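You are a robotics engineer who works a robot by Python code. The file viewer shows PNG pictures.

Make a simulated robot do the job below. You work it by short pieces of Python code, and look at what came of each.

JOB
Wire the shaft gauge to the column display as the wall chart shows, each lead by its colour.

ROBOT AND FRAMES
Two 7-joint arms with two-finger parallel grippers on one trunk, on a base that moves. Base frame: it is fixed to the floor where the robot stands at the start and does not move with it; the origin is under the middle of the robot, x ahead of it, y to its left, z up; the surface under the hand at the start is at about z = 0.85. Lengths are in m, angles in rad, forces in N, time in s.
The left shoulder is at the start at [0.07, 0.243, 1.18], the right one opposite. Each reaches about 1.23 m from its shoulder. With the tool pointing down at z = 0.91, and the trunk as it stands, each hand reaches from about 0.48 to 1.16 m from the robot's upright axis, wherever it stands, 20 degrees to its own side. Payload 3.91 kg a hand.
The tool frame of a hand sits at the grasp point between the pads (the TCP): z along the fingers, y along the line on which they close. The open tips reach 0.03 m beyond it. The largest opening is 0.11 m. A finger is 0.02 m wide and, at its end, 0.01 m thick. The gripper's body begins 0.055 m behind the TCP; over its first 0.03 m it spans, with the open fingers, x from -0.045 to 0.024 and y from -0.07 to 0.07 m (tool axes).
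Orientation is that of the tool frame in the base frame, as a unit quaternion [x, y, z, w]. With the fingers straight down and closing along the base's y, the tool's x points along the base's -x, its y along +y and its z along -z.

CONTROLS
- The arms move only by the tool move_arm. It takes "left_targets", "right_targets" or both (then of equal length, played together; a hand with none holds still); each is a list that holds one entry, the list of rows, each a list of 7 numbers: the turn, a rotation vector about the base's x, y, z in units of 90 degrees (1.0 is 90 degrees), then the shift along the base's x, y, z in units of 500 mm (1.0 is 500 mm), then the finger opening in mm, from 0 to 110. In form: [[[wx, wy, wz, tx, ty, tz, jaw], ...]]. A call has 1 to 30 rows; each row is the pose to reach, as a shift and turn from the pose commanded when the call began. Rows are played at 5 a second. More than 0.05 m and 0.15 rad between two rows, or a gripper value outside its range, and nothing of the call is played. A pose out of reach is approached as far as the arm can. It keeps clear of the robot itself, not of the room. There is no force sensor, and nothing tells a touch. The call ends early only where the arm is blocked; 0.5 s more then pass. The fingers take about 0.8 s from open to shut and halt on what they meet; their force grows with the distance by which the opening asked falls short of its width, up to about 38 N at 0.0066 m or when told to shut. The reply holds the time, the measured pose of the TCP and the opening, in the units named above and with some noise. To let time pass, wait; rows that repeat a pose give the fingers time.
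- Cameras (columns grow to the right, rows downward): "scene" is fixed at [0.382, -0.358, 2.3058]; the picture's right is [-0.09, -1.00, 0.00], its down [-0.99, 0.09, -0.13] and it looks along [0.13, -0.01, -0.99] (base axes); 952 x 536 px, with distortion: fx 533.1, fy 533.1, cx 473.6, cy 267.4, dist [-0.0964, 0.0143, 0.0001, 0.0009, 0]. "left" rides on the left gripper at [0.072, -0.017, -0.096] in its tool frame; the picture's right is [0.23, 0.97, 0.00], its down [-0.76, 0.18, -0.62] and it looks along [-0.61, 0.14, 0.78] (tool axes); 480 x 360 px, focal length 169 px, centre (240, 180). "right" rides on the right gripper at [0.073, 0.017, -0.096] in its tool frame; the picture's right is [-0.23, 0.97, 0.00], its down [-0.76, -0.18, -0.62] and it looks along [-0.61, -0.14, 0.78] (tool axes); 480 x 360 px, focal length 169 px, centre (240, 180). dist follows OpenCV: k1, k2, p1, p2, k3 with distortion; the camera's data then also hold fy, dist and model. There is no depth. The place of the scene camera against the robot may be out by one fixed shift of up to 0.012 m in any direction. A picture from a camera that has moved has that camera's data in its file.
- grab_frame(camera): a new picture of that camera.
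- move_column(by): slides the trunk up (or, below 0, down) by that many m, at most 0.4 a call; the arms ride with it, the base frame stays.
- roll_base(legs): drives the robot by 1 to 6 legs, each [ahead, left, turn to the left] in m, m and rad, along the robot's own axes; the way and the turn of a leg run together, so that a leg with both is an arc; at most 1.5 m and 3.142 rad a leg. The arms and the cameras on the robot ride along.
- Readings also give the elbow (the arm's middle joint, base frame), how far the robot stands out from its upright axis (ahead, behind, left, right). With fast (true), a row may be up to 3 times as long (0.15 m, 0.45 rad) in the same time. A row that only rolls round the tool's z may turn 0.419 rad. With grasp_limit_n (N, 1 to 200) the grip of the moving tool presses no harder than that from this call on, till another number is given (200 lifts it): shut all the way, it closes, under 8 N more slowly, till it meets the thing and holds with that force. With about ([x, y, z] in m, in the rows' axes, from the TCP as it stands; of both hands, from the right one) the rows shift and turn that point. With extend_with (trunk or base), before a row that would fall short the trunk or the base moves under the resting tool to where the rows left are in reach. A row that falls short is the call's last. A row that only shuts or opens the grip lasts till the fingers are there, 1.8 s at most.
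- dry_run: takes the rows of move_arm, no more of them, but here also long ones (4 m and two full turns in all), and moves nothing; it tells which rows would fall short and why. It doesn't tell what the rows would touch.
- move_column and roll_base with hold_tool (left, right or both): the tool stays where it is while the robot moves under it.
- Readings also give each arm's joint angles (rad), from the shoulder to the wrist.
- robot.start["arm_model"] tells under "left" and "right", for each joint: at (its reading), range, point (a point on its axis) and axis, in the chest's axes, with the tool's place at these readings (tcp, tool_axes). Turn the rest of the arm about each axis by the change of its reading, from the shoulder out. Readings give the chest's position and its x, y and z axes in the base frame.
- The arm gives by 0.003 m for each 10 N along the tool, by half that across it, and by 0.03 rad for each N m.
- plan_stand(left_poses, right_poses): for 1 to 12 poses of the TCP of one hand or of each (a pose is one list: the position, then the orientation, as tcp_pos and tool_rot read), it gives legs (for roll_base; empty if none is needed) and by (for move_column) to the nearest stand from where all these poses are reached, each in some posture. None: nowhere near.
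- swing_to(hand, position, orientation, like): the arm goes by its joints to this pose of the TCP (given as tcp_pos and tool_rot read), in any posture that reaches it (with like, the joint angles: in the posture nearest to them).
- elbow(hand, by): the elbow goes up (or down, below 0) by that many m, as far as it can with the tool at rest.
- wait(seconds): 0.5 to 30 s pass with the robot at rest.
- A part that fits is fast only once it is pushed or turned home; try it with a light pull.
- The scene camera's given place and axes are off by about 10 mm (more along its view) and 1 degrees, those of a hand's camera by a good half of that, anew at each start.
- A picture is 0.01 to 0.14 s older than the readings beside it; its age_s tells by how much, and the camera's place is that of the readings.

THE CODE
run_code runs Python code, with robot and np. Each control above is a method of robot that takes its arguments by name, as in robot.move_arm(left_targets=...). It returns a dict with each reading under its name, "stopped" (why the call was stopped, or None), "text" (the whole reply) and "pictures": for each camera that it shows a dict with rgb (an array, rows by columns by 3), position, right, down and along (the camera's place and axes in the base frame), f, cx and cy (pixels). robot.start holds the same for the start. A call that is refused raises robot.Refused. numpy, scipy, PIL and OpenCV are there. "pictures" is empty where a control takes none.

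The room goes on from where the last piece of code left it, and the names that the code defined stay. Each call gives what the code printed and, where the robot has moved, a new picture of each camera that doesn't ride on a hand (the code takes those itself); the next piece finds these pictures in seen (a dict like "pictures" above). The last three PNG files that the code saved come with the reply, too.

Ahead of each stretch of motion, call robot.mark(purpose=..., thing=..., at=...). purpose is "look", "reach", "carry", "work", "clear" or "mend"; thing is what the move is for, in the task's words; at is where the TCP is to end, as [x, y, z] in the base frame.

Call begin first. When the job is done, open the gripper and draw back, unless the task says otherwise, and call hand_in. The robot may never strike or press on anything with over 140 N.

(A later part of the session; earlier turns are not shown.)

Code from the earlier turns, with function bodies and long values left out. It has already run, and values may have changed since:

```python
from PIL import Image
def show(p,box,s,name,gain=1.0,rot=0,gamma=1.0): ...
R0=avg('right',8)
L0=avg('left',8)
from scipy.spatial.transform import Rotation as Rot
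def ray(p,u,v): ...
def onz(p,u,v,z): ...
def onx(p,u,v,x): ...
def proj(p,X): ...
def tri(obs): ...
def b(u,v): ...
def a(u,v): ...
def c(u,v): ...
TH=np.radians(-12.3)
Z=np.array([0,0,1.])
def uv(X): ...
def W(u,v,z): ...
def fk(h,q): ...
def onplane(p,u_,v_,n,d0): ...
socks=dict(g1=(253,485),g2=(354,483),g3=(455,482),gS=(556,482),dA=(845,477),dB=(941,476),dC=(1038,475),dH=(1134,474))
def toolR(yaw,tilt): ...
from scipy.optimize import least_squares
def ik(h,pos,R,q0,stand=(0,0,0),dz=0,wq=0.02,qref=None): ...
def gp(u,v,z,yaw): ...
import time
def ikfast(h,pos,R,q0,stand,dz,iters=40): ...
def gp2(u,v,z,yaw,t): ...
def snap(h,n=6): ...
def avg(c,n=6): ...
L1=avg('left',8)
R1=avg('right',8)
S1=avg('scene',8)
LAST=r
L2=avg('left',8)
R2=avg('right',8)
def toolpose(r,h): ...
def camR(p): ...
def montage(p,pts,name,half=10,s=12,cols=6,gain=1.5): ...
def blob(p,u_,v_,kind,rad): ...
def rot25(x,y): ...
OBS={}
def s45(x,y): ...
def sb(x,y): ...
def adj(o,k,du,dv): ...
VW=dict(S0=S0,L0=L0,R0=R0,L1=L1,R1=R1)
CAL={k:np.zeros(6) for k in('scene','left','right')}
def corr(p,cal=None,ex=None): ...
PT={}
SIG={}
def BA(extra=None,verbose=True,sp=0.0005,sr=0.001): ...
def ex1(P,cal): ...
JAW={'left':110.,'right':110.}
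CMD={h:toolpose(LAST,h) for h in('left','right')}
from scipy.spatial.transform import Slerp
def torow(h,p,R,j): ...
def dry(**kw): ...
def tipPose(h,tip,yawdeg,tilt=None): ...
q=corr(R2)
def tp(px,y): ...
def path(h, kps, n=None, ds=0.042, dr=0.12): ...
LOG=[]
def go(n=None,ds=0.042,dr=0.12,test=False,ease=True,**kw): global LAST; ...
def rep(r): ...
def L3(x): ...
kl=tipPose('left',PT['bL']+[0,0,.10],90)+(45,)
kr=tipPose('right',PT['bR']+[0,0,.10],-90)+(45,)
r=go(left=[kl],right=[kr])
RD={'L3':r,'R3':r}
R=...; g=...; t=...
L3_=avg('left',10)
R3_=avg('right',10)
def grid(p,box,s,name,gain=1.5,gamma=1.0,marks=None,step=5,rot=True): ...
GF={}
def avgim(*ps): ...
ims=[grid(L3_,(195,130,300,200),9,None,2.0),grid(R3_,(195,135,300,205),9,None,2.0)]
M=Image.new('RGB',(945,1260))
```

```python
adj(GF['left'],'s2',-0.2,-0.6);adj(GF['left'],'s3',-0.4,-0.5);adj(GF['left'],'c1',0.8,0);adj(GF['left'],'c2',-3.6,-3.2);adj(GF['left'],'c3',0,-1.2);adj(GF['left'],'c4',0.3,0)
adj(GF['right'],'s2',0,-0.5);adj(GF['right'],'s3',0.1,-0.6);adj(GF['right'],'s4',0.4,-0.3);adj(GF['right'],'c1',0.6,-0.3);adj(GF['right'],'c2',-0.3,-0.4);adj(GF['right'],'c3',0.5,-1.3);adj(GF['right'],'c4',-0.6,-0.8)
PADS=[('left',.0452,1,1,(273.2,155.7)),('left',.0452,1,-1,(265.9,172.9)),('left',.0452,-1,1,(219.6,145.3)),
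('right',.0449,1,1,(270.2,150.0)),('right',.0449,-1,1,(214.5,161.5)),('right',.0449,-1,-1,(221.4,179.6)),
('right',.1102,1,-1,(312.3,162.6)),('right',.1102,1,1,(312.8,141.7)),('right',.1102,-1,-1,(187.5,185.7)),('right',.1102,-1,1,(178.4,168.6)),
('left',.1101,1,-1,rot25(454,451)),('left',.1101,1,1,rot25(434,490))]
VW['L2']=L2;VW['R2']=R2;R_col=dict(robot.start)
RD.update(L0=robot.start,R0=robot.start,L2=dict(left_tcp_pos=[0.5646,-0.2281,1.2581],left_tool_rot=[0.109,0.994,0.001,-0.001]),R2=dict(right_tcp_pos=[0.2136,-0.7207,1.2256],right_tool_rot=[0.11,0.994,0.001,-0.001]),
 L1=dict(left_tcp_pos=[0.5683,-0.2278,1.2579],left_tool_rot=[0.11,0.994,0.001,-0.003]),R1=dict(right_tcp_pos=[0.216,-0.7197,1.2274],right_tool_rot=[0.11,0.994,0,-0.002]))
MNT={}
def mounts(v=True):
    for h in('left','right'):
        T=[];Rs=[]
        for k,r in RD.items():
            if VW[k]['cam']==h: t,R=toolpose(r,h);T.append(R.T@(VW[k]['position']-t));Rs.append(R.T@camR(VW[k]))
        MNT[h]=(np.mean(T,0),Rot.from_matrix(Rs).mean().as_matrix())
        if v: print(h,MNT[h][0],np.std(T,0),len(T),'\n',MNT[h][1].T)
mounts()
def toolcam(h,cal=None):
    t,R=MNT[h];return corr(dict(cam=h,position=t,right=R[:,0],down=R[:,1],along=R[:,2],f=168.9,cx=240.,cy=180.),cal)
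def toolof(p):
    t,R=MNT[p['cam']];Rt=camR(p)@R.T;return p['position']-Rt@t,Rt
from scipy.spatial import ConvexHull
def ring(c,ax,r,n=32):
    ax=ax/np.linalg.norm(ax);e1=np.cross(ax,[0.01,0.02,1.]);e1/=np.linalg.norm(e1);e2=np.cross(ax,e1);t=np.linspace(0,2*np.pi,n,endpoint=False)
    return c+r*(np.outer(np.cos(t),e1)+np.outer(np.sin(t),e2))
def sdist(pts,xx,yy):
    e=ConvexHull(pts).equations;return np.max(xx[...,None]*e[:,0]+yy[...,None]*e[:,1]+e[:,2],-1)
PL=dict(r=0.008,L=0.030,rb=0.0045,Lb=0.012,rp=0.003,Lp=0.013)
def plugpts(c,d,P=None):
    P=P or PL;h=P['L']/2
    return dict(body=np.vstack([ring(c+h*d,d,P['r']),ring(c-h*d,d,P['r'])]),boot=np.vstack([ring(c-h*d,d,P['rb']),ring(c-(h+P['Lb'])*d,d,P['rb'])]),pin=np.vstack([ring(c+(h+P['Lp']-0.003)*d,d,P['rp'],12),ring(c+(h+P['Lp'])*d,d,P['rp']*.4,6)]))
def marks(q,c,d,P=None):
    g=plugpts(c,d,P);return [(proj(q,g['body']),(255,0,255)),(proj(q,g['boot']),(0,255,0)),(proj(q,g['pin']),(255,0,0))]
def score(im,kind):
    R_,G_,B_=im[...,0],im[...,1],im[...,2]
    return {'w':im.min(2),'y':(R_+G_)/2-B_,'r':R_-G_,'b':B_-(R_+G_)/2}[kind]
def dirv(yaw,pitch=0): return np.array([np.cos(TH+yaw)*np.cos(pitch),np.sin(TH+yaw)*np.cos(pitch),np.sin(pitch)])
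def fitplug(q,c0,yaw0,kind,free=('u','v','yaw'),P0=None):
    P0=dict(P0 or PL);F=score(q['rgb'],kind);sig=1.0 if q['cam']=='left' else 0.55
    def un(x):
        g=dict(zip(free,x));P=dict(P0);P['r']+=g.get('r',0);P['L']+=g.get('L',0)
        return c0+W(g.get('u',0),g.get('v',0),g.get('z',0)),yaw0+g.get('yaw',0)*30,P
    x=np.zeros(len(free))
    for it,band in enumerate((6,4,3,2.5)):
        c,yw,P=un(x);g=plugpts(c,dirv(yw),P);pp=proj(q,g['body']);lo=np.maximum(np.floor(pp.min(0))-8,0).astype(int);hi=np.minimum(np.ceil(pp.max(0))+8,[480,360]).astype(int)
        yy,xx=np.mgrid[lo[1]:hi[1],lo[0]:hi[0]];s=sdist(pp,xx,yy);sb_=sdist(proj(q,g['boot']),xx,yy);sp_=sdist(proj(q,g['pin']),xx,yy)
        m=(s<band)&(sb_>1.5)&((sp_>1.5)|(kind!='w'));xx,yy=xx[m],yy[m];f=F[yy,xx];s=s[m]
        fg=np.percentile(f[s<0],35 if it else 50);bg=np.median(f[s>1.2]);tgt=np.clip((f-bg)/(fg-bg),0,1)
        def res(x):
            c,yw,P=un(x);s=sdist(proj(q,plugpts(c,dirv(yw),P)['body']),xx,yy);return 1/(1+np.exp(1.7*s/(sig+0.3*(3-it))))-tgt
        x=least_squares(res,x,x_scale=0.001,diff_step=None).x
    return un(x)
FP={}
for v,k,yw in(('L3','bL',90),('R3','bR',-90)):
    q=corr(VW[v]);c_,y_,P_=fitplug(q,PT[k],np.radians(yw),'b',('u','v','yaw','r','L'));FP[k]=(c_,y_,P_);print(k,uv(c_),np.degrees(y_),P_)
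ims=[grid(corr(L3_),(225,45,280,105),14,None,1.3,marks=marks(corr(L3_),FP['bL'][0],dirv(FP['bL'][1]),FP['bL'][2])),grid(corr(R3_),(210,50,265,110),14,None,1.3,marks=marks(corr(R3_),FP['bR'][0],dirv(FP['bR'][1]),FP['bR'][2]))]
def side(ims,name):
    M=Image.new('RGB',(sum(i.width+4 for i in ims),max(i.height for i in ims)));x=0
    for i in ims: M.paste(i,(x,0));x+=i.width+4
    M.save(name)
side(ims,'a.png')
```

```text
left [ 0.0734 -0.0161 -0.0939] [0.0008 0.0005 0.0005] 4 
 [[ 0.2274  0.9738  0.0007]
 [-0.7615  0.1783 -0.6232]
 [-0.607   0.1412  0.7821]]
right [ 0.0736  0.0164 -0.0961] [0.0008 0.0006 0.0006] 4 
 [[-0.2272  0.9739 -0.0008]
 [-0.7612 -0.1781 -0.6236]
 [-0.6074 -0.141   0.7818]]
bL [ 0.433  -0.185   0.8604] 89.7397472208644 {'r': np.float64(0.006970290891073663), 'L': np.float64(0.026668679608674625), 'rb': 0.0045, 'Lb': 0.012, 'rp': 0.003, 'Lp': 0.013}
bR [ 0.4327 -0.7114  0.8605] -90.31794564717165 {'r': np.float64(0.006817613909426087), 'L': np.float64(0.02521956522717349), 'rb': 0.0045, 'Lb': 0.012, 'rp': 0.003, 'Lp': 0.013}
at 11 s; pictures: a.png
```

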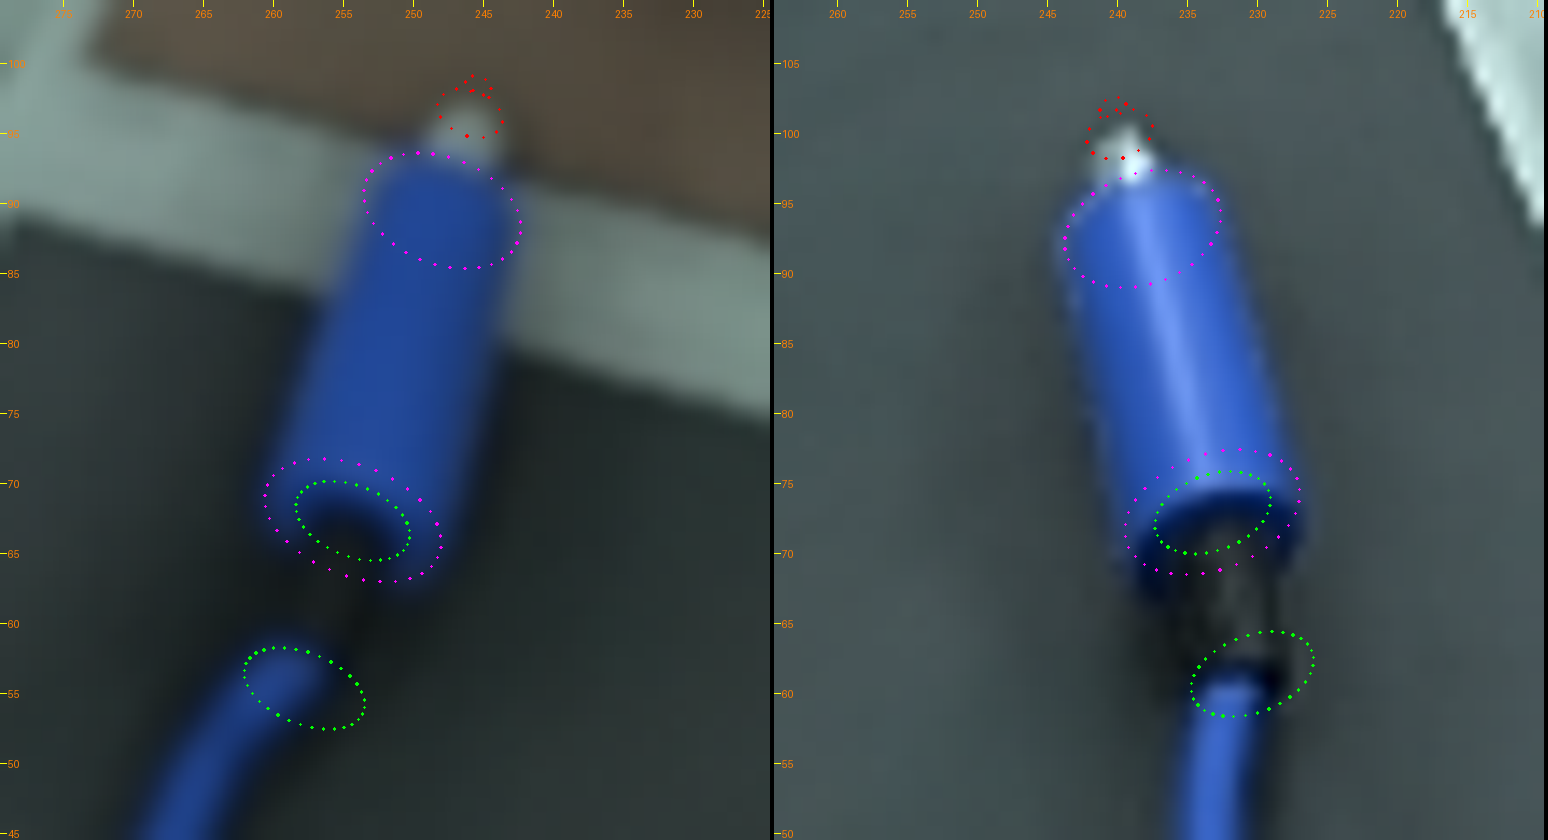

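```python
def score(im,kind):
    R_,G_,B_=im[...,0],im[...,1],im[...,2];s=R_+G_+B_+25
    return {'w':im.min(2),'y':((R_+G_)/2-B_)/s,'r':(R_-G_)/s,'b':(B_-(R_+G_)/2)/s}[kind]
PL.update(r=0.0075,L=0.029,rb=0.004,Lp=0.0105,rp=0.0028)
for v,k,yw in(('L3','bL',90),('R3','bR',-90)):
    q=corr(VW[v]);c_,y_,P_=fitplug(q,PT[k],np.radians(yw),'b',('u','v','yaw','r','L'));FP[k]=(c_,y_,P_);print(k,uv(c_),np.degrees(y_),P_)
    OBS[v]={k:tuple(proj(q,c_))}
OBS['L3'].update(hole1=blob(L3_,223.2,132,'k',4),yR=blob(L3_,*rot25(774,495),'y',7))
OBS['R3'].update(tFR=(231.0,141.3))
PT.update(Gs1=np.array([.024,.04,-.066]),Gs2=np.array([.024,.02,-.066]),Gc1=np.array([.024,.055,-.075]),Gc2=np.array([.022,.055,-.055]),Gpad=np.array([.009,-.009,.026]))
OBS['G']={k:None for k in('Gs1','Gs2','Gc1','Gc2','Gpad')}
def BA(extra=None,verbose=True,sp=0.0005,sr=0.001):
    O={v:o for v,o in OBS.items() if v!='G'}
    names=sorted({k for o in OBS.values() for k in o if sum(k in oo for oo in OBS.values())>=2 or k in PT})
    for k in names:
        if k not in PT: PT[k]=tri([(corr(VW[v]),*o[k]) for v,o in O.items() if k in o])[0]
    vs=[v for v in O if VW[v]['cam']!='scene']
    x0=np.r_[CAL['scene'],CAL['left'],CAL['right'],np.zeros(6*len(vs)),np.concatenate([PT[k] for k in names])]
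    def un(x):
        cal=dict(scene=x[:6],left=x[6:12],right=x[12:18]);ex={v:x[18+6*i:24+6*i] for i,v in enumerate(vs)}
        return cal,ex,dict(zip(names,x[18+6*len(vs):].reshape(-1,3)))
    def f(x,rp=False):
        cal,ex,P=un(x);r=[cal['scene']/([.015]*3+[.02]*3),cal['left']/([.004]*3+[.008]*3),cal['right']/([.004]*3+[.008]*3)]
        r+=[e/([sp]*3+[sr]*3) for e in ex.values()]
        for v,o in O.items():
            ks=[k for k in o if k in P];q=corr(VW[v],cal[VW[v]['cam']],ex.get(v))
            e=proj(q,np.array([P[k] for k in ks])).reshape(-1,2)-np.array([o[k] for k in ks])
            r.append((e/np.array([SIG.get(k,0.3) for k in ks])[:,None]).ravel())
            if rp: print(v,' '.join('%s(%.1f,%.1f)'%(k,*ee) for k,ee in zip(ks,e)))
        m=np.array([1,-1,1])
        for h in('left','right'):
            q=toolcam(h,cal[h]);X=dict(s1=P['Gs1'],s2=P['Gs2'],s3=P['Gs2']*m,s4=P['Gs1']*m,c1=P['Gc1'],c2=P['Gc2'],c3=P['Gc2']*m,c4=P['Gc1']*m)
            e=proj(q,np.array(list(X.values())))-np.array([GF[h][k] for k in X]);r.append(e.ravel()/0.7)
            pd=[p for p in PADS if p[0]==h];g=P['Gpad']
            e2=proj(q,np.array([[g[0] if p[3]>0 else g[1],p[2]*p[1]/2,g[2]] for p in pd]))-np.array([p[4] for p in pd]);r.append(e2.ravel()/0.5)
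            if rp: print(h,np.round(e,1).tolist(),np.round(e2,1).tolist())
        r.append([(P['Gpad'][0]+P['Gpad'][1])/0.0005,(P['Gpad'][2]-0.027)/0.003,(P['Gc2'][2]+0.055)/0.003])
        if extra: r.append(np.array(extra(P,cal)))
        return np.concatenate(r)
    s=least_squares(f,x0,loss='soft_l1',f_scale=2,x_scale=0.001,max_nfev=25)
    cal,ex,P=un(s.x);CAL.update(cal);PT.update(P)
    sd=np.sqrt(np.diag(np.linalg.pinv(s.jac.T@s.jac)));sc,_,sP=un(sd)
    if verbose:
        f(s.x,True)
        for k in cal: print(k,cal[k],'+-',sc[k])
    return sP,ex
SIG.update({k:0.6 for k in('tFR','dFL','dFR','gFR','gTR','gTL','dTL','dTR','dBTL','dBTR','bolt1','bolt3')})
def ex1(P,cal):
    r=[];pl=[k for k in('yL','yR','rL','rR','wL','wR','bL','bR') if k in P];zm=np.mean([P[k][2] for k in pl])
    r+=[(P[k][2]-zm)/0.0005 for k in pl]
    tb=['dFL','dFR','gFR','tFR'];r+=[(P[k][2]-(zm-0.0075))/0.001 for k in tb]
    sk=[k for k in socks if k in P];z=np.mean([P[k][2] for k in sk]);r+=[(P[k][2]-z)/0.0003 for k in sk]
    return r
sP,EX=BA(ex1)
for k in sP: print(k,uv(PT[k]) if k[0]!='G' else PT[k],sP[k])
print(EX)
```

```text
bL [ 0.4332 -0.186   0.8604] 89.4159101433457 {'r': np.float64(0.0075446003791744135), 'L': np.float64(0.02656008539365492), 'rb': 0.004, 'Lb': 0.012, 'rp': 0.0028, 'Lp': 0.0105}
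bR [ 0.4329 -0.7103  0.8605] -90.75384911409787 {'r': np.float64(0.0076662601423778355), 'L': np.float64(0.026057512192520876), 'rb': 0.004, 'Lb': 0.012, 'rp': 0.0028, 'Lp': 0.0105}
L1 yL(-0.1,0.0) yR(-0.0,-0.0) rR(-0.1,-0.1) hole1(0.0,-0.0) hole2(0.2,-0.2) bolt1(-0.1,0.2) g3(0.1,0.1) gS(0.0,-0.1) dA(-0.0,0.1) dB(0.0,0.1) gTR(0.2,0.5) gFR(-0.3,-0.1) dFL(0.2,-0.3) dBTL(0.0,0.0)
R1 bL(-0.1,0.2) bR(-0.2,-0.3) hole2(0.1,-0.1) dA(-0.2,-0.0) dB(-0.0,-0.1) dC(0.1,-0.1) dH(0.2,-0.0) gS(0.2,-0.1) tFR(1.0,1.1) dFL(0.2,0.1) dFR(-0.6,0.3) gFR(0.4,-0.0)
R0 g3(-0.1,-0.1) gS(-0.2,0.2) dA(0.2,-0.1) dB(-0.1,-0.1) dC(-0.1,0.0) dH(-0.1,0.1) yR(0.2,-0.0) bolt3(-0.1,-0.1) gFR(0.2,0.3) dFL(-0.1,-0.1) dFR(0.3,0.0) gTR(-0.4,-0.3) gTL(0.2,-0.2) dTL(-0.2,-0.2) dTR(-0.0,-0.1) dBTR(0.0,0.0)
L0 yL(0.1,0.0) rL(0.0,0.0) hole2(-0.1,0.1) bolt1(-0.0,0.1)
S0 yL(-0.0,0.1) yR(-0.1,0.1) rL(0.0,0.1) rR(-0.2,-0.1) wL(0.0,0.0) wR(-0.0,0.0) bL(0.1,-0.1) bR(0.0,0.0) hole1(0.0,-0.2) hole2(0.1,-0.1) bolt1(0.0,0.4) bolt3(-0.1,-0.1) tFR(-0.4,0.6) dFL(0.2,-0.2) dFR(-0.1,0.2) gFR(0.2,0.2) gTR(-0.2,0.1) gTL(0.3,-0.2) dTL(-0.3,-0.4) dTR(-0.0,-0.1) dBTL(0.0,0.0) dBTR(0.0,0.1)
L3 bL(0.2,0.2) hole1(0.1,0.0) yR(-0.2,-0.6)
R3 bR(0.1,-0.1) tFR(-0.2,2.0)
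left [[-0.4, -0.0], [-0.2, -0.3], [0.1, 0.1], [0.0, -0.3], [-0.3, -0.4], [2.7, 1.8], [-0.4, 0.1], [-0.1, 0.1]] [[-0.9, 0.1], [-0.6, 0.1], [0.6, -0.5], [-0.2, 0.2], [1.1, -0.4]]
right [[0.0, 0.1], [0.2, -0.0], [-0.1, 0.2], [-0.3, 0.2], [-0.0, 0.1], [-0.7, -0.9], [1.1, 0.0], [-0.3, 0.1]] [[-0.5, 0.5], [0.3, -0.0], [0.2, -0.4], [0.3, -0.1], [0.5, 0.1], [-0.1, -0.3], [-0.2, 0.2]]
scene [ 0.002  -0.0188  0.0161 -0.0039  0.0207  0.0085] +- [0.0044 0.0076 0.0022 0.0054 0.0029 0.0013]
left [-0.0049  0.0004 -0.0055 -0.0019  0.0023 -0.0011] +- [0.0003 0.0009 0.001  0.002  0.0017 0.0012]
right [-0.0012 -0.0054  0.0036  0.007  -0.0111 -0.0053] +- [0.0002 0.0009 0.0009 0.0019 0.0013 0.0011]
Gc1 [ 0.0222  0.0538 -0.0747] [0.0007 0.0006 0.0012]
Gc2 [ 0.0214  0.0546 -0.0555] [0.0009 0.0007 0.0013]
Gpad [ 0.0093 -0.0095  0.0278] [0.0003 0.0003 0.0013]
Gs1 [ 0.0225  0.0451 -0.0647] [0.0007 0.0005 0.0013]
Gs2 [ 0.0226  0.0247 -0.0647] [0.0007 0.0003 0.0013]
bL [ 0.4362 -0.1874  0.8592] [0.0006 0.0007 0.0014]
bR [ 0.4318 -0.7097  0.8596] [0.0006 0.0008 0.0014]
bolt1 [ 0.8655 -0.2011  0.8536] [0.0013 0.0015 0.0026]
bolt3 [ 0.8652 -0.5252  0.8543] [0.003  0.0031 0.0077]
dA [ 0.7928 -0.5805  0.8923] [0.001  0.001  0.0016]
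dB [ 0.7928 -0.635   0.8923] [0.001  0.0011 0.0016]
dBTL [ 0.9414 -0.5391  1.0655] [0.0016 0.002  0.0025]
dBTR [ 0.9403 -0.7848  1.0685] [0.0017 0.0027 0.0026]
dC [ 0.793  -0.6897  0.8923] [0.0012 0.0012 0.0016]
dFL [ 0.7933 -0.5402  0.852 ] [0.0013 0.0013 0.0016]
dFR [ 0.7933 -0.7904  0.852 ] [0.0015 0.0018 0.0016]
dH [ 0.793  -0.7442  0.8923] [0.0012 0.0013 0.0016]
dTL [ 0.7951 -0.5403  1.0668] [0.0017 0.0022 0.0032]
dTR [ 0.795  -0.784   1.0683] [0.0013 0.0025 0.0023]
g3 [ 0.7927 -0.3651  0.8923] [0.001  0.0008 0.0016]
gFR [ 0.7932 -0.4612  0.8516] [0.0013 0.0012 0.0016]
gS [ 0.7928 -0.4208  0.8923] [0.001  0.0008 0.0016]
gTL [ 0.7942 -0.214   0.9442] [0.0028 0.0013 0.0063]
gTR [ 0.7942 -0.4621  0.9411] [0.0015 0.0019 0.0035]
hole1 [ 0.456  -0.0945  0.8637] [0.0007 0.0008 0.0014]
hole2 [ 0.828  -0.0949  0.8618] [0.0009 0.0008 0.0016]
rL [0.4923 0.5481 0.8594] [0.0013 0.0017 0.0014]
rR [0.5115 0.0273 0.8594] [0.0008 0.0009 0.0014]
tFR [ 0.3958 -0.8262  0.8503] [0.0012 0.0017 0.0019]
wL [0.4168 0.5279 0.8594] [0.0015 0.0019 0.0014]
wR [0.4203 0.0045 0.8594] [0.0011 0.0011 0.0014]
yL [0.5585 0.5687 0.8594] [0.0012 0.0017 0.0014]
yR [0.5618 0.0474 0.8596] [0.0008 0.0009 0.0014]
{'L1': array([ 0.    , -0.    ,  0.0003, -0.    ,  0.    , -0.0006]), 'R1': array([ 0.0001, -0.    ,  0.0003, -0.0001,  0.    , -0.0001]), 'R0': array([-0.0002, -0.0001, -0.0005,  0.0005, -0.0003,  0.0001]), 'L0': array([-0.    ,  0.0003,  0.    , -0.0004,  0.0001, -0.0002]), 'L3': array([ 0.0003, -0.    ,  0.0001,  0.0003,  0.    ,  0.0005]), 'R3': array([ 0.0002,  0.0001, -0.0001, -0.0002,  0.0001,  0.0001])}
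at 11 s; pictures: none, as the robot has not moved
```

```python
def actual(h,p=None,r=None,w=0.6):
    p=p or robot.grab_frame(camera=h)['pictures'][h];p['cam']=h
    t1,R1_=toolof(p);t2,R2_=toolpose(r or LAST,h)
    return w*t1+(1-w)*t2,Rot.from_matrix([R1_,R2_]).mean(weights=[w,1-w]).as_matrix()
def sync(hs=('left','right')):
    for h in hs: CMD[h]=actual(h)
NV=[3]
def look(hs=('left','right'),n=8):
    NV[0]+=1;out=[]
    for h in hs:
        k=h[0].upper()+str(NV[0]);VW[k]=avg(h,n);RD[k]=LAST;out.append(k)
        t,R=toolof(VW[k]);print(k,'cam-derived tcp',uv(t),'vs cmd mm',np.round(uv(t-CMD[h][0])*1000,1),np.round(Rot.from_matrix(R@CMD[h][1].T).as_rotvec(),4))
    return out
sync()
PL.update(r=0.0075,L=0.027)
ZT=0.8565
G={}
for h,v,k,yw in(('left','L3','bL',90),('right','R3','bR',-90)):
    q=corr(VW[v]);c_,y_,P_=fitplug(q,np.r_[PT[k][:2],0.859],np.radians(yw),'b');print(k,uv(c_),np.degrees(y_))
    tip=c_+0.001*dirv(y_);tip[2]=ZT;G[h]=tipPose(h,tip,yw)
go(left=[G['left']+(34,)],right=[G['right']+(34,)],test=True,ds=0.03)
robot.mark(purpose='reach',thing='blue lead',at=L3(G['right'][0]))
r=go(left=[G['left']+(34,)],right=[G['right']+(34,)],ds=0.03)
kl,kr=look()
ims=[]
for v,k,yw in((kl,'bL',90),(kr,'bR',-90)):
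    q=corr(VW[v]);c_,y_,P_=fitplug(q,PT[k],np.radians(yw),'b',('u','v','yaw'));print(k,uv(c_),np.degrees(y_),P_)
    ims.append(grid(q,(200,105,290,205),9,None,1.5,marks=marks(q,c_,dirv(y_))))
side(ims,'a.png')
```

```text
bL [ 0.4368 -0.1874  0.859 ] 89.41060329248364
bR [ 0.4315 -0.7099  0.859 ] -90.9393195473243
6 every row is in reach
left tcp(uvz) [ 0.4357 -0.1987  0.8831] err mm [-1.   0.8 -0.4] rot [-0.004 -0.006  0.002] jaw 0.0341 q [1.086, 0.346, -1.7, 1.656, 0.991, -1.777, 2.983] elb [0.32 0.19 1.2 ]
right tcp(uvz) [ 0.432  -0.6975  0.8817] err mm [ 0.6 -0.7 -1.3] rot [-0.    -0.004 -0.001] jaw 0.0345 q [0.909, 1.08, -1.482, 1.794, 0.791, -1.524, 2.44] elb [ 0.08 -0.9   1.27]
clock 13.5 chest z 1.4414
L4 cam-derived tcp [ 0.4349 -0.1992  0.8835] vs cmd mm [-1.9  0.3  0. ] [-0.0032 -0.0048  0.0017]
R4 cam-derived tcp [ 0.4316 -0.6983  0.8813] vs cmd mm [ 0.1 -1.5 -1.7] [ 0.0011 -0.0011 -0.0042]
bL [ 0.4362 -0.1911  0.8592] 89.82907933666165 {'r': 0.0075, 'L': 0.027, 'rb': 0.004, 'Lb': 0.012, 'rp': 0.0028, 'Lp': 0.0105}
bR [ 0.4323 -0.7071  0.8596] -91.13930494661791 {'r': 0.0075, 'L': 0.027, 'rb': 0.004, 'Lb': 0.012, 'rp': 0.0028, 'Lp': 0.0105}
at 14 s; pictures: scene, a.png
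```

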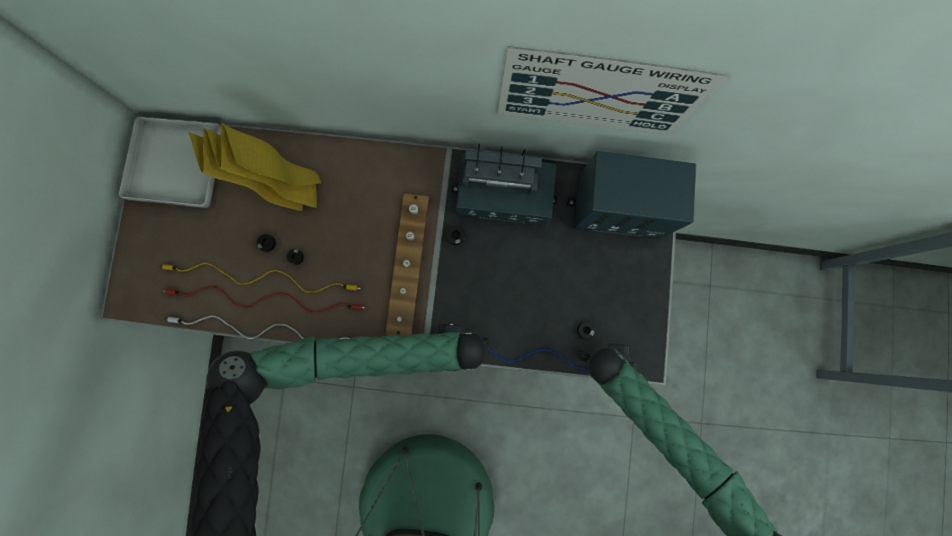

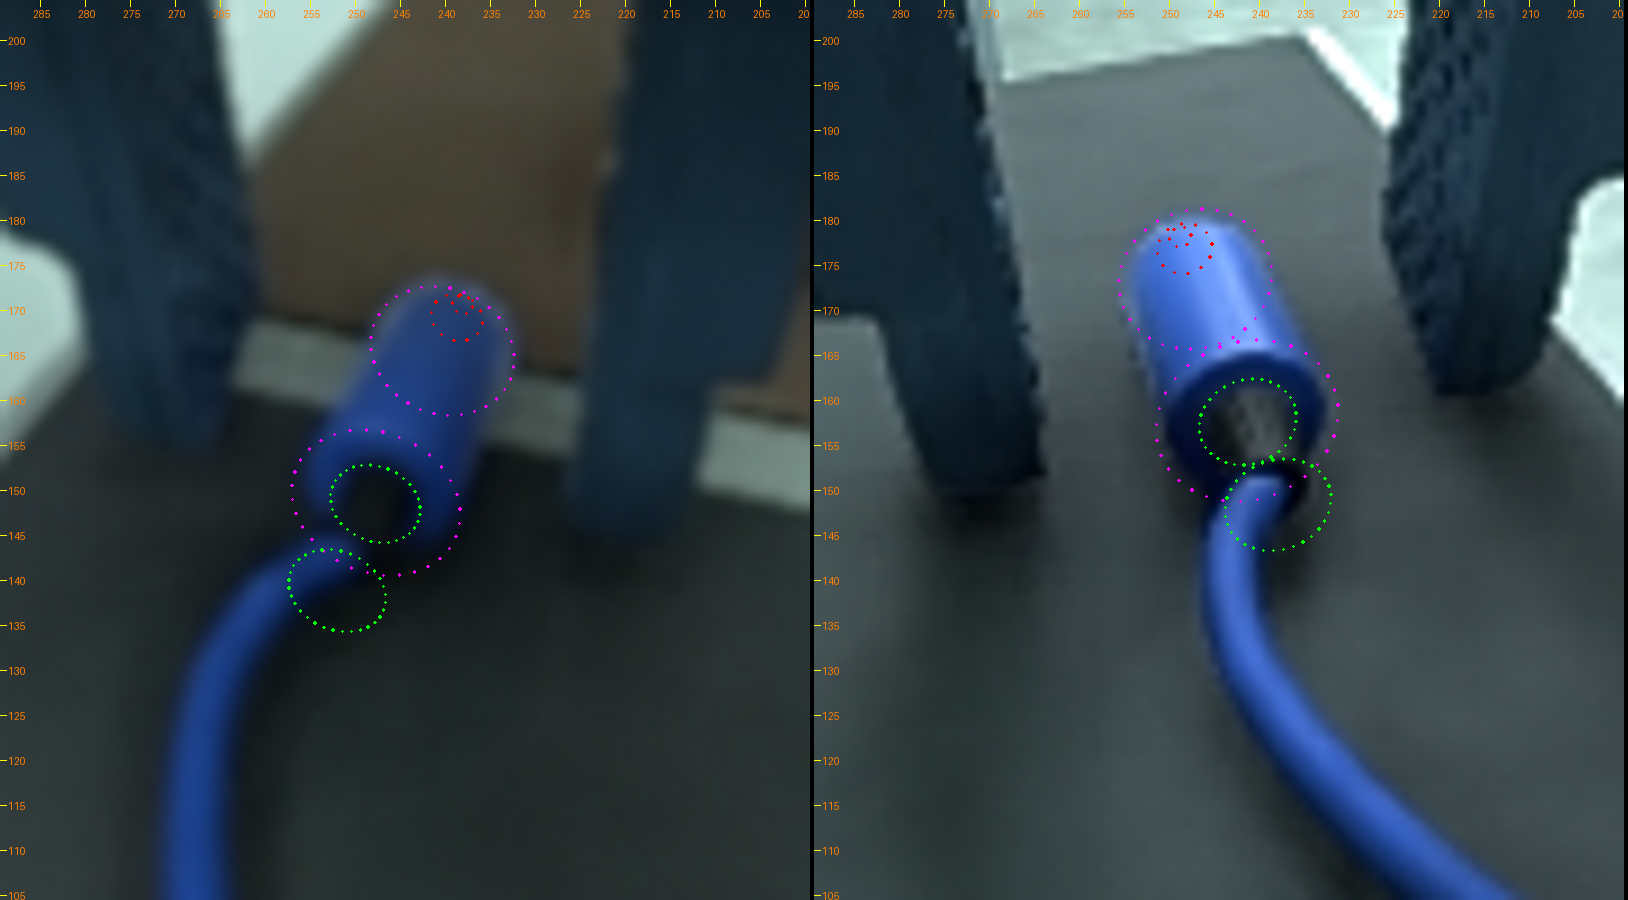

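```python
PL.update(r=0.0071,L=0.027)
ims=[]
for vs,k,yw in((('L3','L4'),'bL',90),(('R3','R4'),'bR',-90)):
    c0=PT[k].copy()
    for it in range(2):
        ob=[]
        for v in vs:
            q=corr(VW[v]);c_,y_,P_=fitplug(q,c0,np.radians(yw),'b',('u','v','yaw','r'));ob.append((q,*proj(q,c_)));OBS.setdefault(v,{})[k]=tuple(proj(q,c_))
        c0,e=tri(ob);print(k,uv(c0),e,np.degrees(y_),P_['r'])
    FP[k]=c0
    ims.append(grid(q,(220,130,270,190),15,None,1.8,0.8,marks=marks(q,c0,dirv(y_))))
side(ims,'a.png')
mounts(False)
def ex1(P,cal):
    r=[];pl=[k for k in('yL','yR','rL','rR','wL','wR','bL','bR') if k in P];zm=np.mean([P[k][2] for k in pl])
    r+=[(P[k][2]-zm)/0.0005 for k in pl]
    tb=['dFL','dFR','gFR'];r+=[(P[k][2]-(zm-0.007))/0.001 for k in tb]
    sk=[k for k in socks if k in P];z=np.mean([P[k][2] for k in sk]);r+=[(P[k][2]-z)/0.0003 for k in sk]
    return r
sP,EX=BA(ex1,False)
for k in ['bL','bR','g3','dA','dFL','Gpad']: print(k,uv(PT[k]) if k[0]!='G' else PT[k],sP[k])
print(CAL)
```

```text
bL [ 0.4358 -0.1851  0.8553] [0.0006, 0.0006] 89.66040806356004 0.00706812026387527
bL [ 0.4358 -0.1849  0.8552] [0.0006, 0.0006] 89.63579261203367 0.007465221381513922
bR [ 0.4316 -0.711   0.8575] [0.0002, 0.0002] -91.14471333196285 0.006931286635193968
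bR [ 0.4316 -0.711   0.8574] [0.0002, 0.0002] -91.06228823265278 0.0072037323102955115
bL [ 0.4359 -0.1872  0.8578] [0.0005 0.0007 0.0012]
bR [ 0.4319 -0.7101  0.8582] [0.0005 0.0007 0.0011]
g3 [ 0.7928 -0.3653  0.8913] [0.001  0.0008 0.0015]
dA [ 0.7928 -0.5809  0.8913] [0.001  0.001  0.0015]
dFL [ 0.7932 -0.5405  0.8512] [0.0012 0.0013 0.0015]
Gpad [ 0.0093 -0.0095  0.0279] [0.0003 0.0003 0.0013]
{'scene': array([ 0.0025, -0.0197,  0.0157, -0.0046,  0.0204,  0.0082]), 'left': array([-0.0051,  0.0004, -0.0051, -0.001 ,  0.0028, -0.0009]), 'right': array([-0.001 , -0.0053,  0.0037,  0.0083, -0.0116, -0.0053])}
at 14 s; pictures: a.png
```

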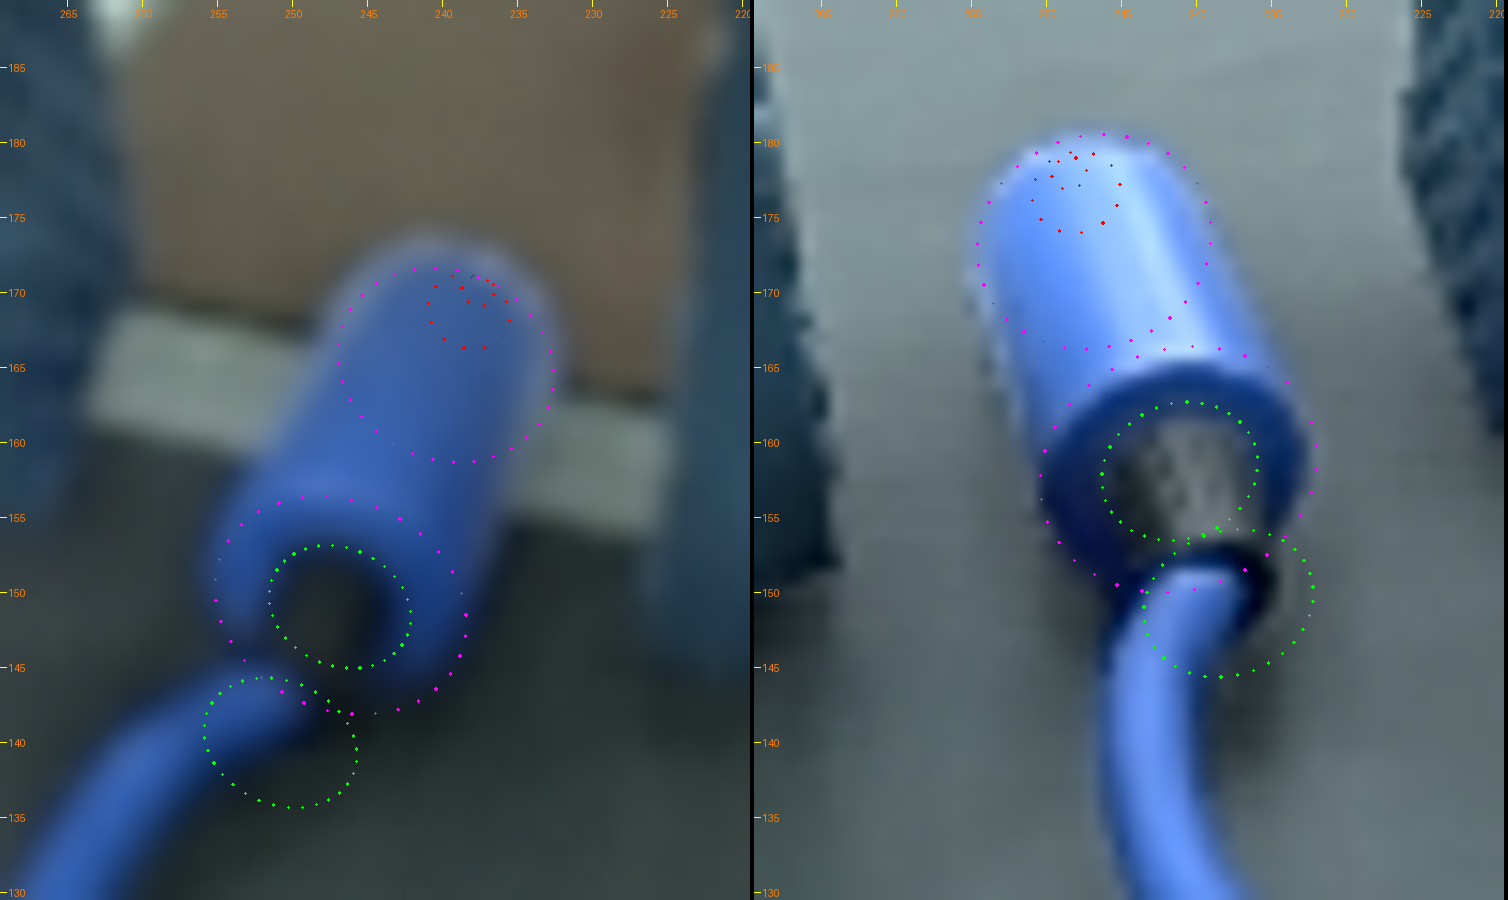

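```python
def rows(seq,**opt):
    # seq: {hand:[(p,R,jaw),...]}
    global LAST
    r=robot.move_arm(**{h+'_targets':[[torow(h,*x) for x in rs]] for h,rs in seq.items()},**opt);LAST=r;LOG.append(r)
    for h,rs in seq.items(): CMD[h]=rs[-1][:2];JAW[h]=rs[-1][2]
    if r['stopped']: print('STOPPED',r['stopped'],r['text'])
    rep(r);return r
pl=CMD['left'][0]+W(0.0007,0,-0.0015)
robot.mark(purpose='reach',thing='blue lead',at=L3(pl))
r=rows(dict(left=[(pl,CMD['left'][1],26),(pl,CMD['left'][1],0)],right=[CMD['right']+(26,),CMD['right']+(0,)]))
kl,kr=look()
side([grid(corr(VW[v]),(215,125,275,195),13,None,1.8,0.8,marks=marks(corr(VW[v]),PT[k],dirv(np.radians(yw)))) for v,k,yw in((kl,'bL',90),(kr,'bR',-90))],'a.png')
```

```text
left tcp(uvz) [ 0.4367 -0.2001  0.8831] err mm [-0.7 -0.5  1.1] rot [-0.003 -0.007  0.002] jaw 0.012 q [1.086, 0.344, -1.7, 1.653, 0.991, -1.777, 2.981] elb [0.31 0.19 1.2 ]
right tcp(uvz) [ 0.4319 -0.6972  0.8817] err mm [ 0.5 -0.4 -1.3] rot [-0.    -0.002 -0.004] jaw 0.0124 q [0.909, 1.08, -1.482, 1.792, 0.792, -1.525, 2.438] elb [ 0.08 -0.9   1.27]
clock 14.2 chest z 1.4414
L5 cam-derived tcp [ 0.4359 -0.199   0.8823] vs cmd mm [-1.6  0.6  0.4] [-0.0039 -0.0042  0.002 ]
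R5 cam-derived tcp [ 0.4316 -0.6978  0.8813] vs cmd mm [ 0.1 -1.  -1.7] [ 0.0017  0.0005 -0.0032]
at 14 s; pictures: scene, a.png
```

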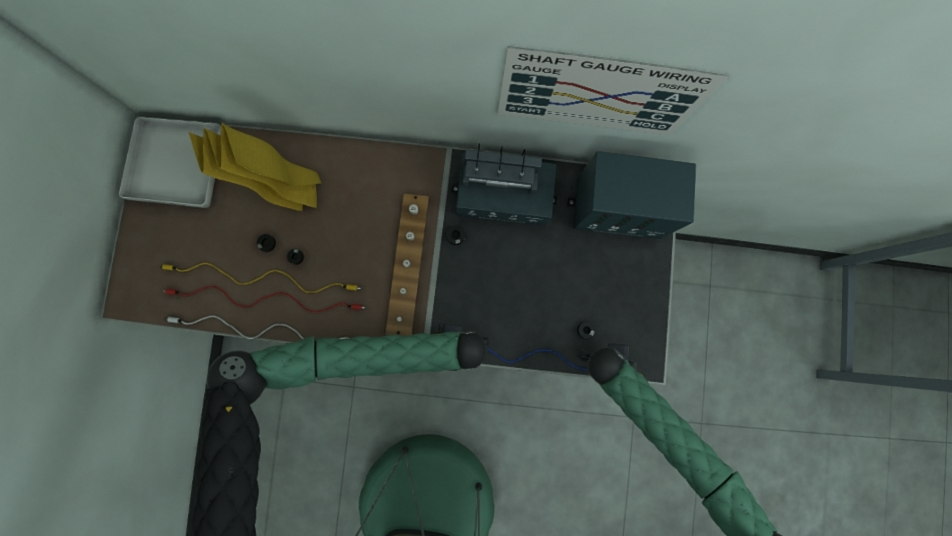

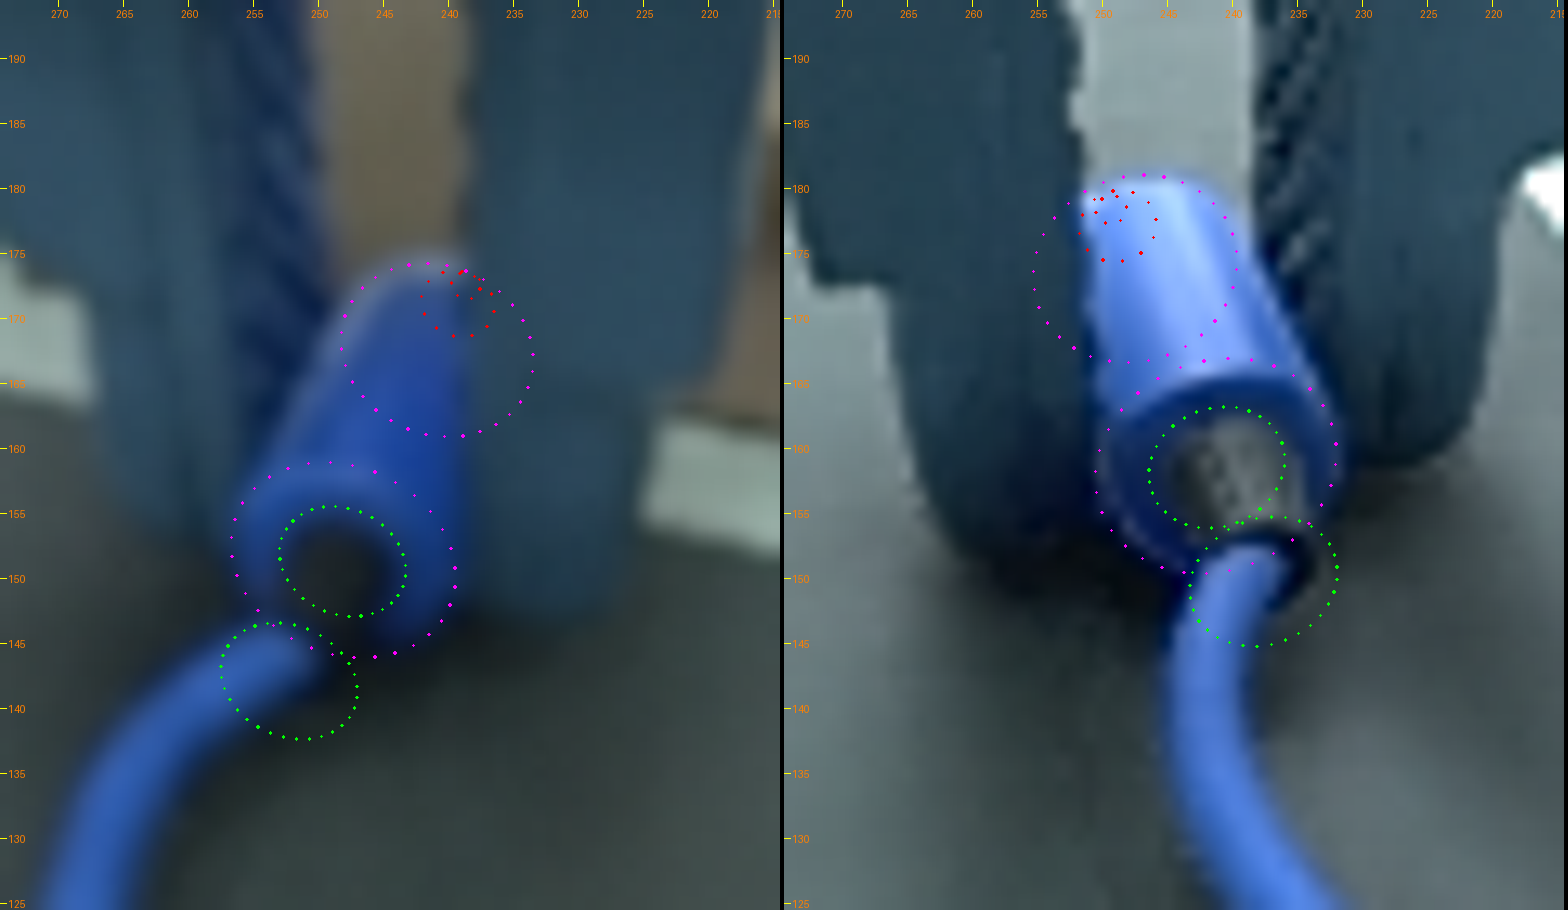

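```python
print('ring4',uv(onz(corr(S1),*s45(930,855),0.865)),'ring3',uv(onz(corr(S1),*s45(341,428),0.865)))
PL.update(r=0.0072,L=0.028)
HELD={}
for h,v,k,yw in(('left','L5','bL',90),('right','R5','bR',-90)):
    t,R=toolof(VW[v]);c_=R.T@(PT[k]-t);d_=R.T@dirv(np.radians(yw));print(h,c_,d_);c_[1]=0;d_[1]=0;HELD[h]=(c_,d_/np.linalg.norm(d_))
def plugPose(h,c,yawdeg,pitch=0):
    c_,d_=HELD[h];d=dirv(np.radians(yawdeg),pitch);y=np.cross(Z,d);y/=np.linalg.norm(y)
    yt=np.array([0,1.,0])-d_*d_[1];yt/=np.linalg.norm(yt)
    R=np.stack([d,y,np.cross(d,y)],1)@np.stack([d_,yt,np.cross(d_,yt)],1).T
    return np.array(c)-R@c_,R
sync()
KL=[plugPose('left',W(.44,-.20,.93),88)+(0,),plugPose('left',W(.51,-.29,1.06),45)+(0,),plugPose('left',W(.59,-.355,1.06),5)+(0,),plugPose('left',W(.685,-.365,.955),0)+(0,)]
KR=[plugPose('right',W(.435,-.70,.93),-88)+(0,),plugPose('right',W(.51,-.64,1.06),-45)+(0,),plugPose('right',W(.59,-.585,1.06),-5)+(0,),plugPose('right',W(.685,-.581,.955),0)+(0,)]
go(left=KL,right=KR,test=True,ds=0.035);
```

```text
ring4 [ 0.5177 -0.5949  0.865 ] ring3 [ 0.7348 -0.2168  0.865 ]
left [0.0001 0.     0.0272] [-0.9001 -0.002   0.4357]
right [-0.      0.0004  0.0262] [-0.8837  0.0032  0.4681]
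22 every row is in reach
at 14 s; pictures: scene
```

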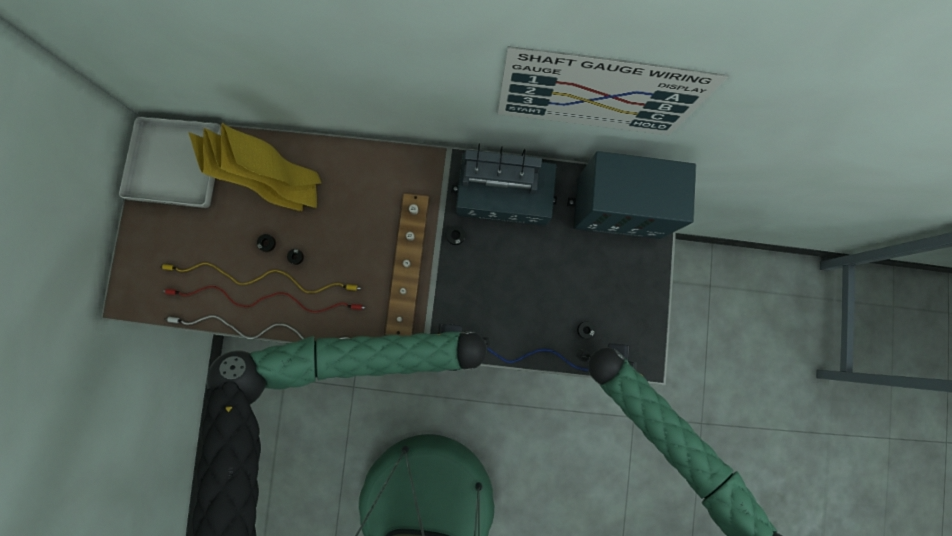

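```python
robot.mark(purpose='carry',thing='blue lead',at=L3(KR[-1][0]))
r=go(left=KL,right=KR,ds=0.035)
kl,kr=look()
def hm(h,v): 
    t,R=toolof(VW[v]);c_,d_=HELD[h];return marks(corr(VW[v]),t+R@c_,R@d_)
side([grid(corr(VW[v]),(215,125,275,195),13,None,1.8,0.8,marks=hm(h,v)) for v,h in((kl,'left'),(kr,'right'))],'a.png')
show(VW[kl],(0,0,480,260),3,'l.png',1.5,180);show(VW[kr],(0,0,480,260),3,'r.png',1.5,180)
```

```text
left tcp(uvz) [ 0.6738 -0.367   0.9766] err mm [ 0.6 -2.  -2.9] rot [0.004 0.    0.002] jaw 0.012 q [1.347, 0.122, -1.792, 1.292, 0.944, -1.15, 1.391] elb [0.38 0.07 1.31]
right tcp(uvz) [ 0.6731 -0.5792  0.9775] err mm [ 0.4  1.8 -0.6] rot [ 0.006 -0.009  0.006] jaw 0.0124 q [1.148, 0.925, -1.501, 1.587, 0.923, -0.937, 0.85] elb [ 0.17 -0.85  1.29]
clock 19.1 chest z 1.4378
L6 cam-derived tcp [ 0.6725 -0.3655  0.9792] vs cmd mm [-0.7 -0.5 -0.3] [0.0033 0.0024 0.0021]
R6 cam-derived tcp [ 0.6717 -0.5776  0.9791] vs cmd mm [-1.   3.4  0.9] [ 0.0022 -0.008   0.0044]
at 19 s; pictures: scene, a.png, l.png, r.png
```

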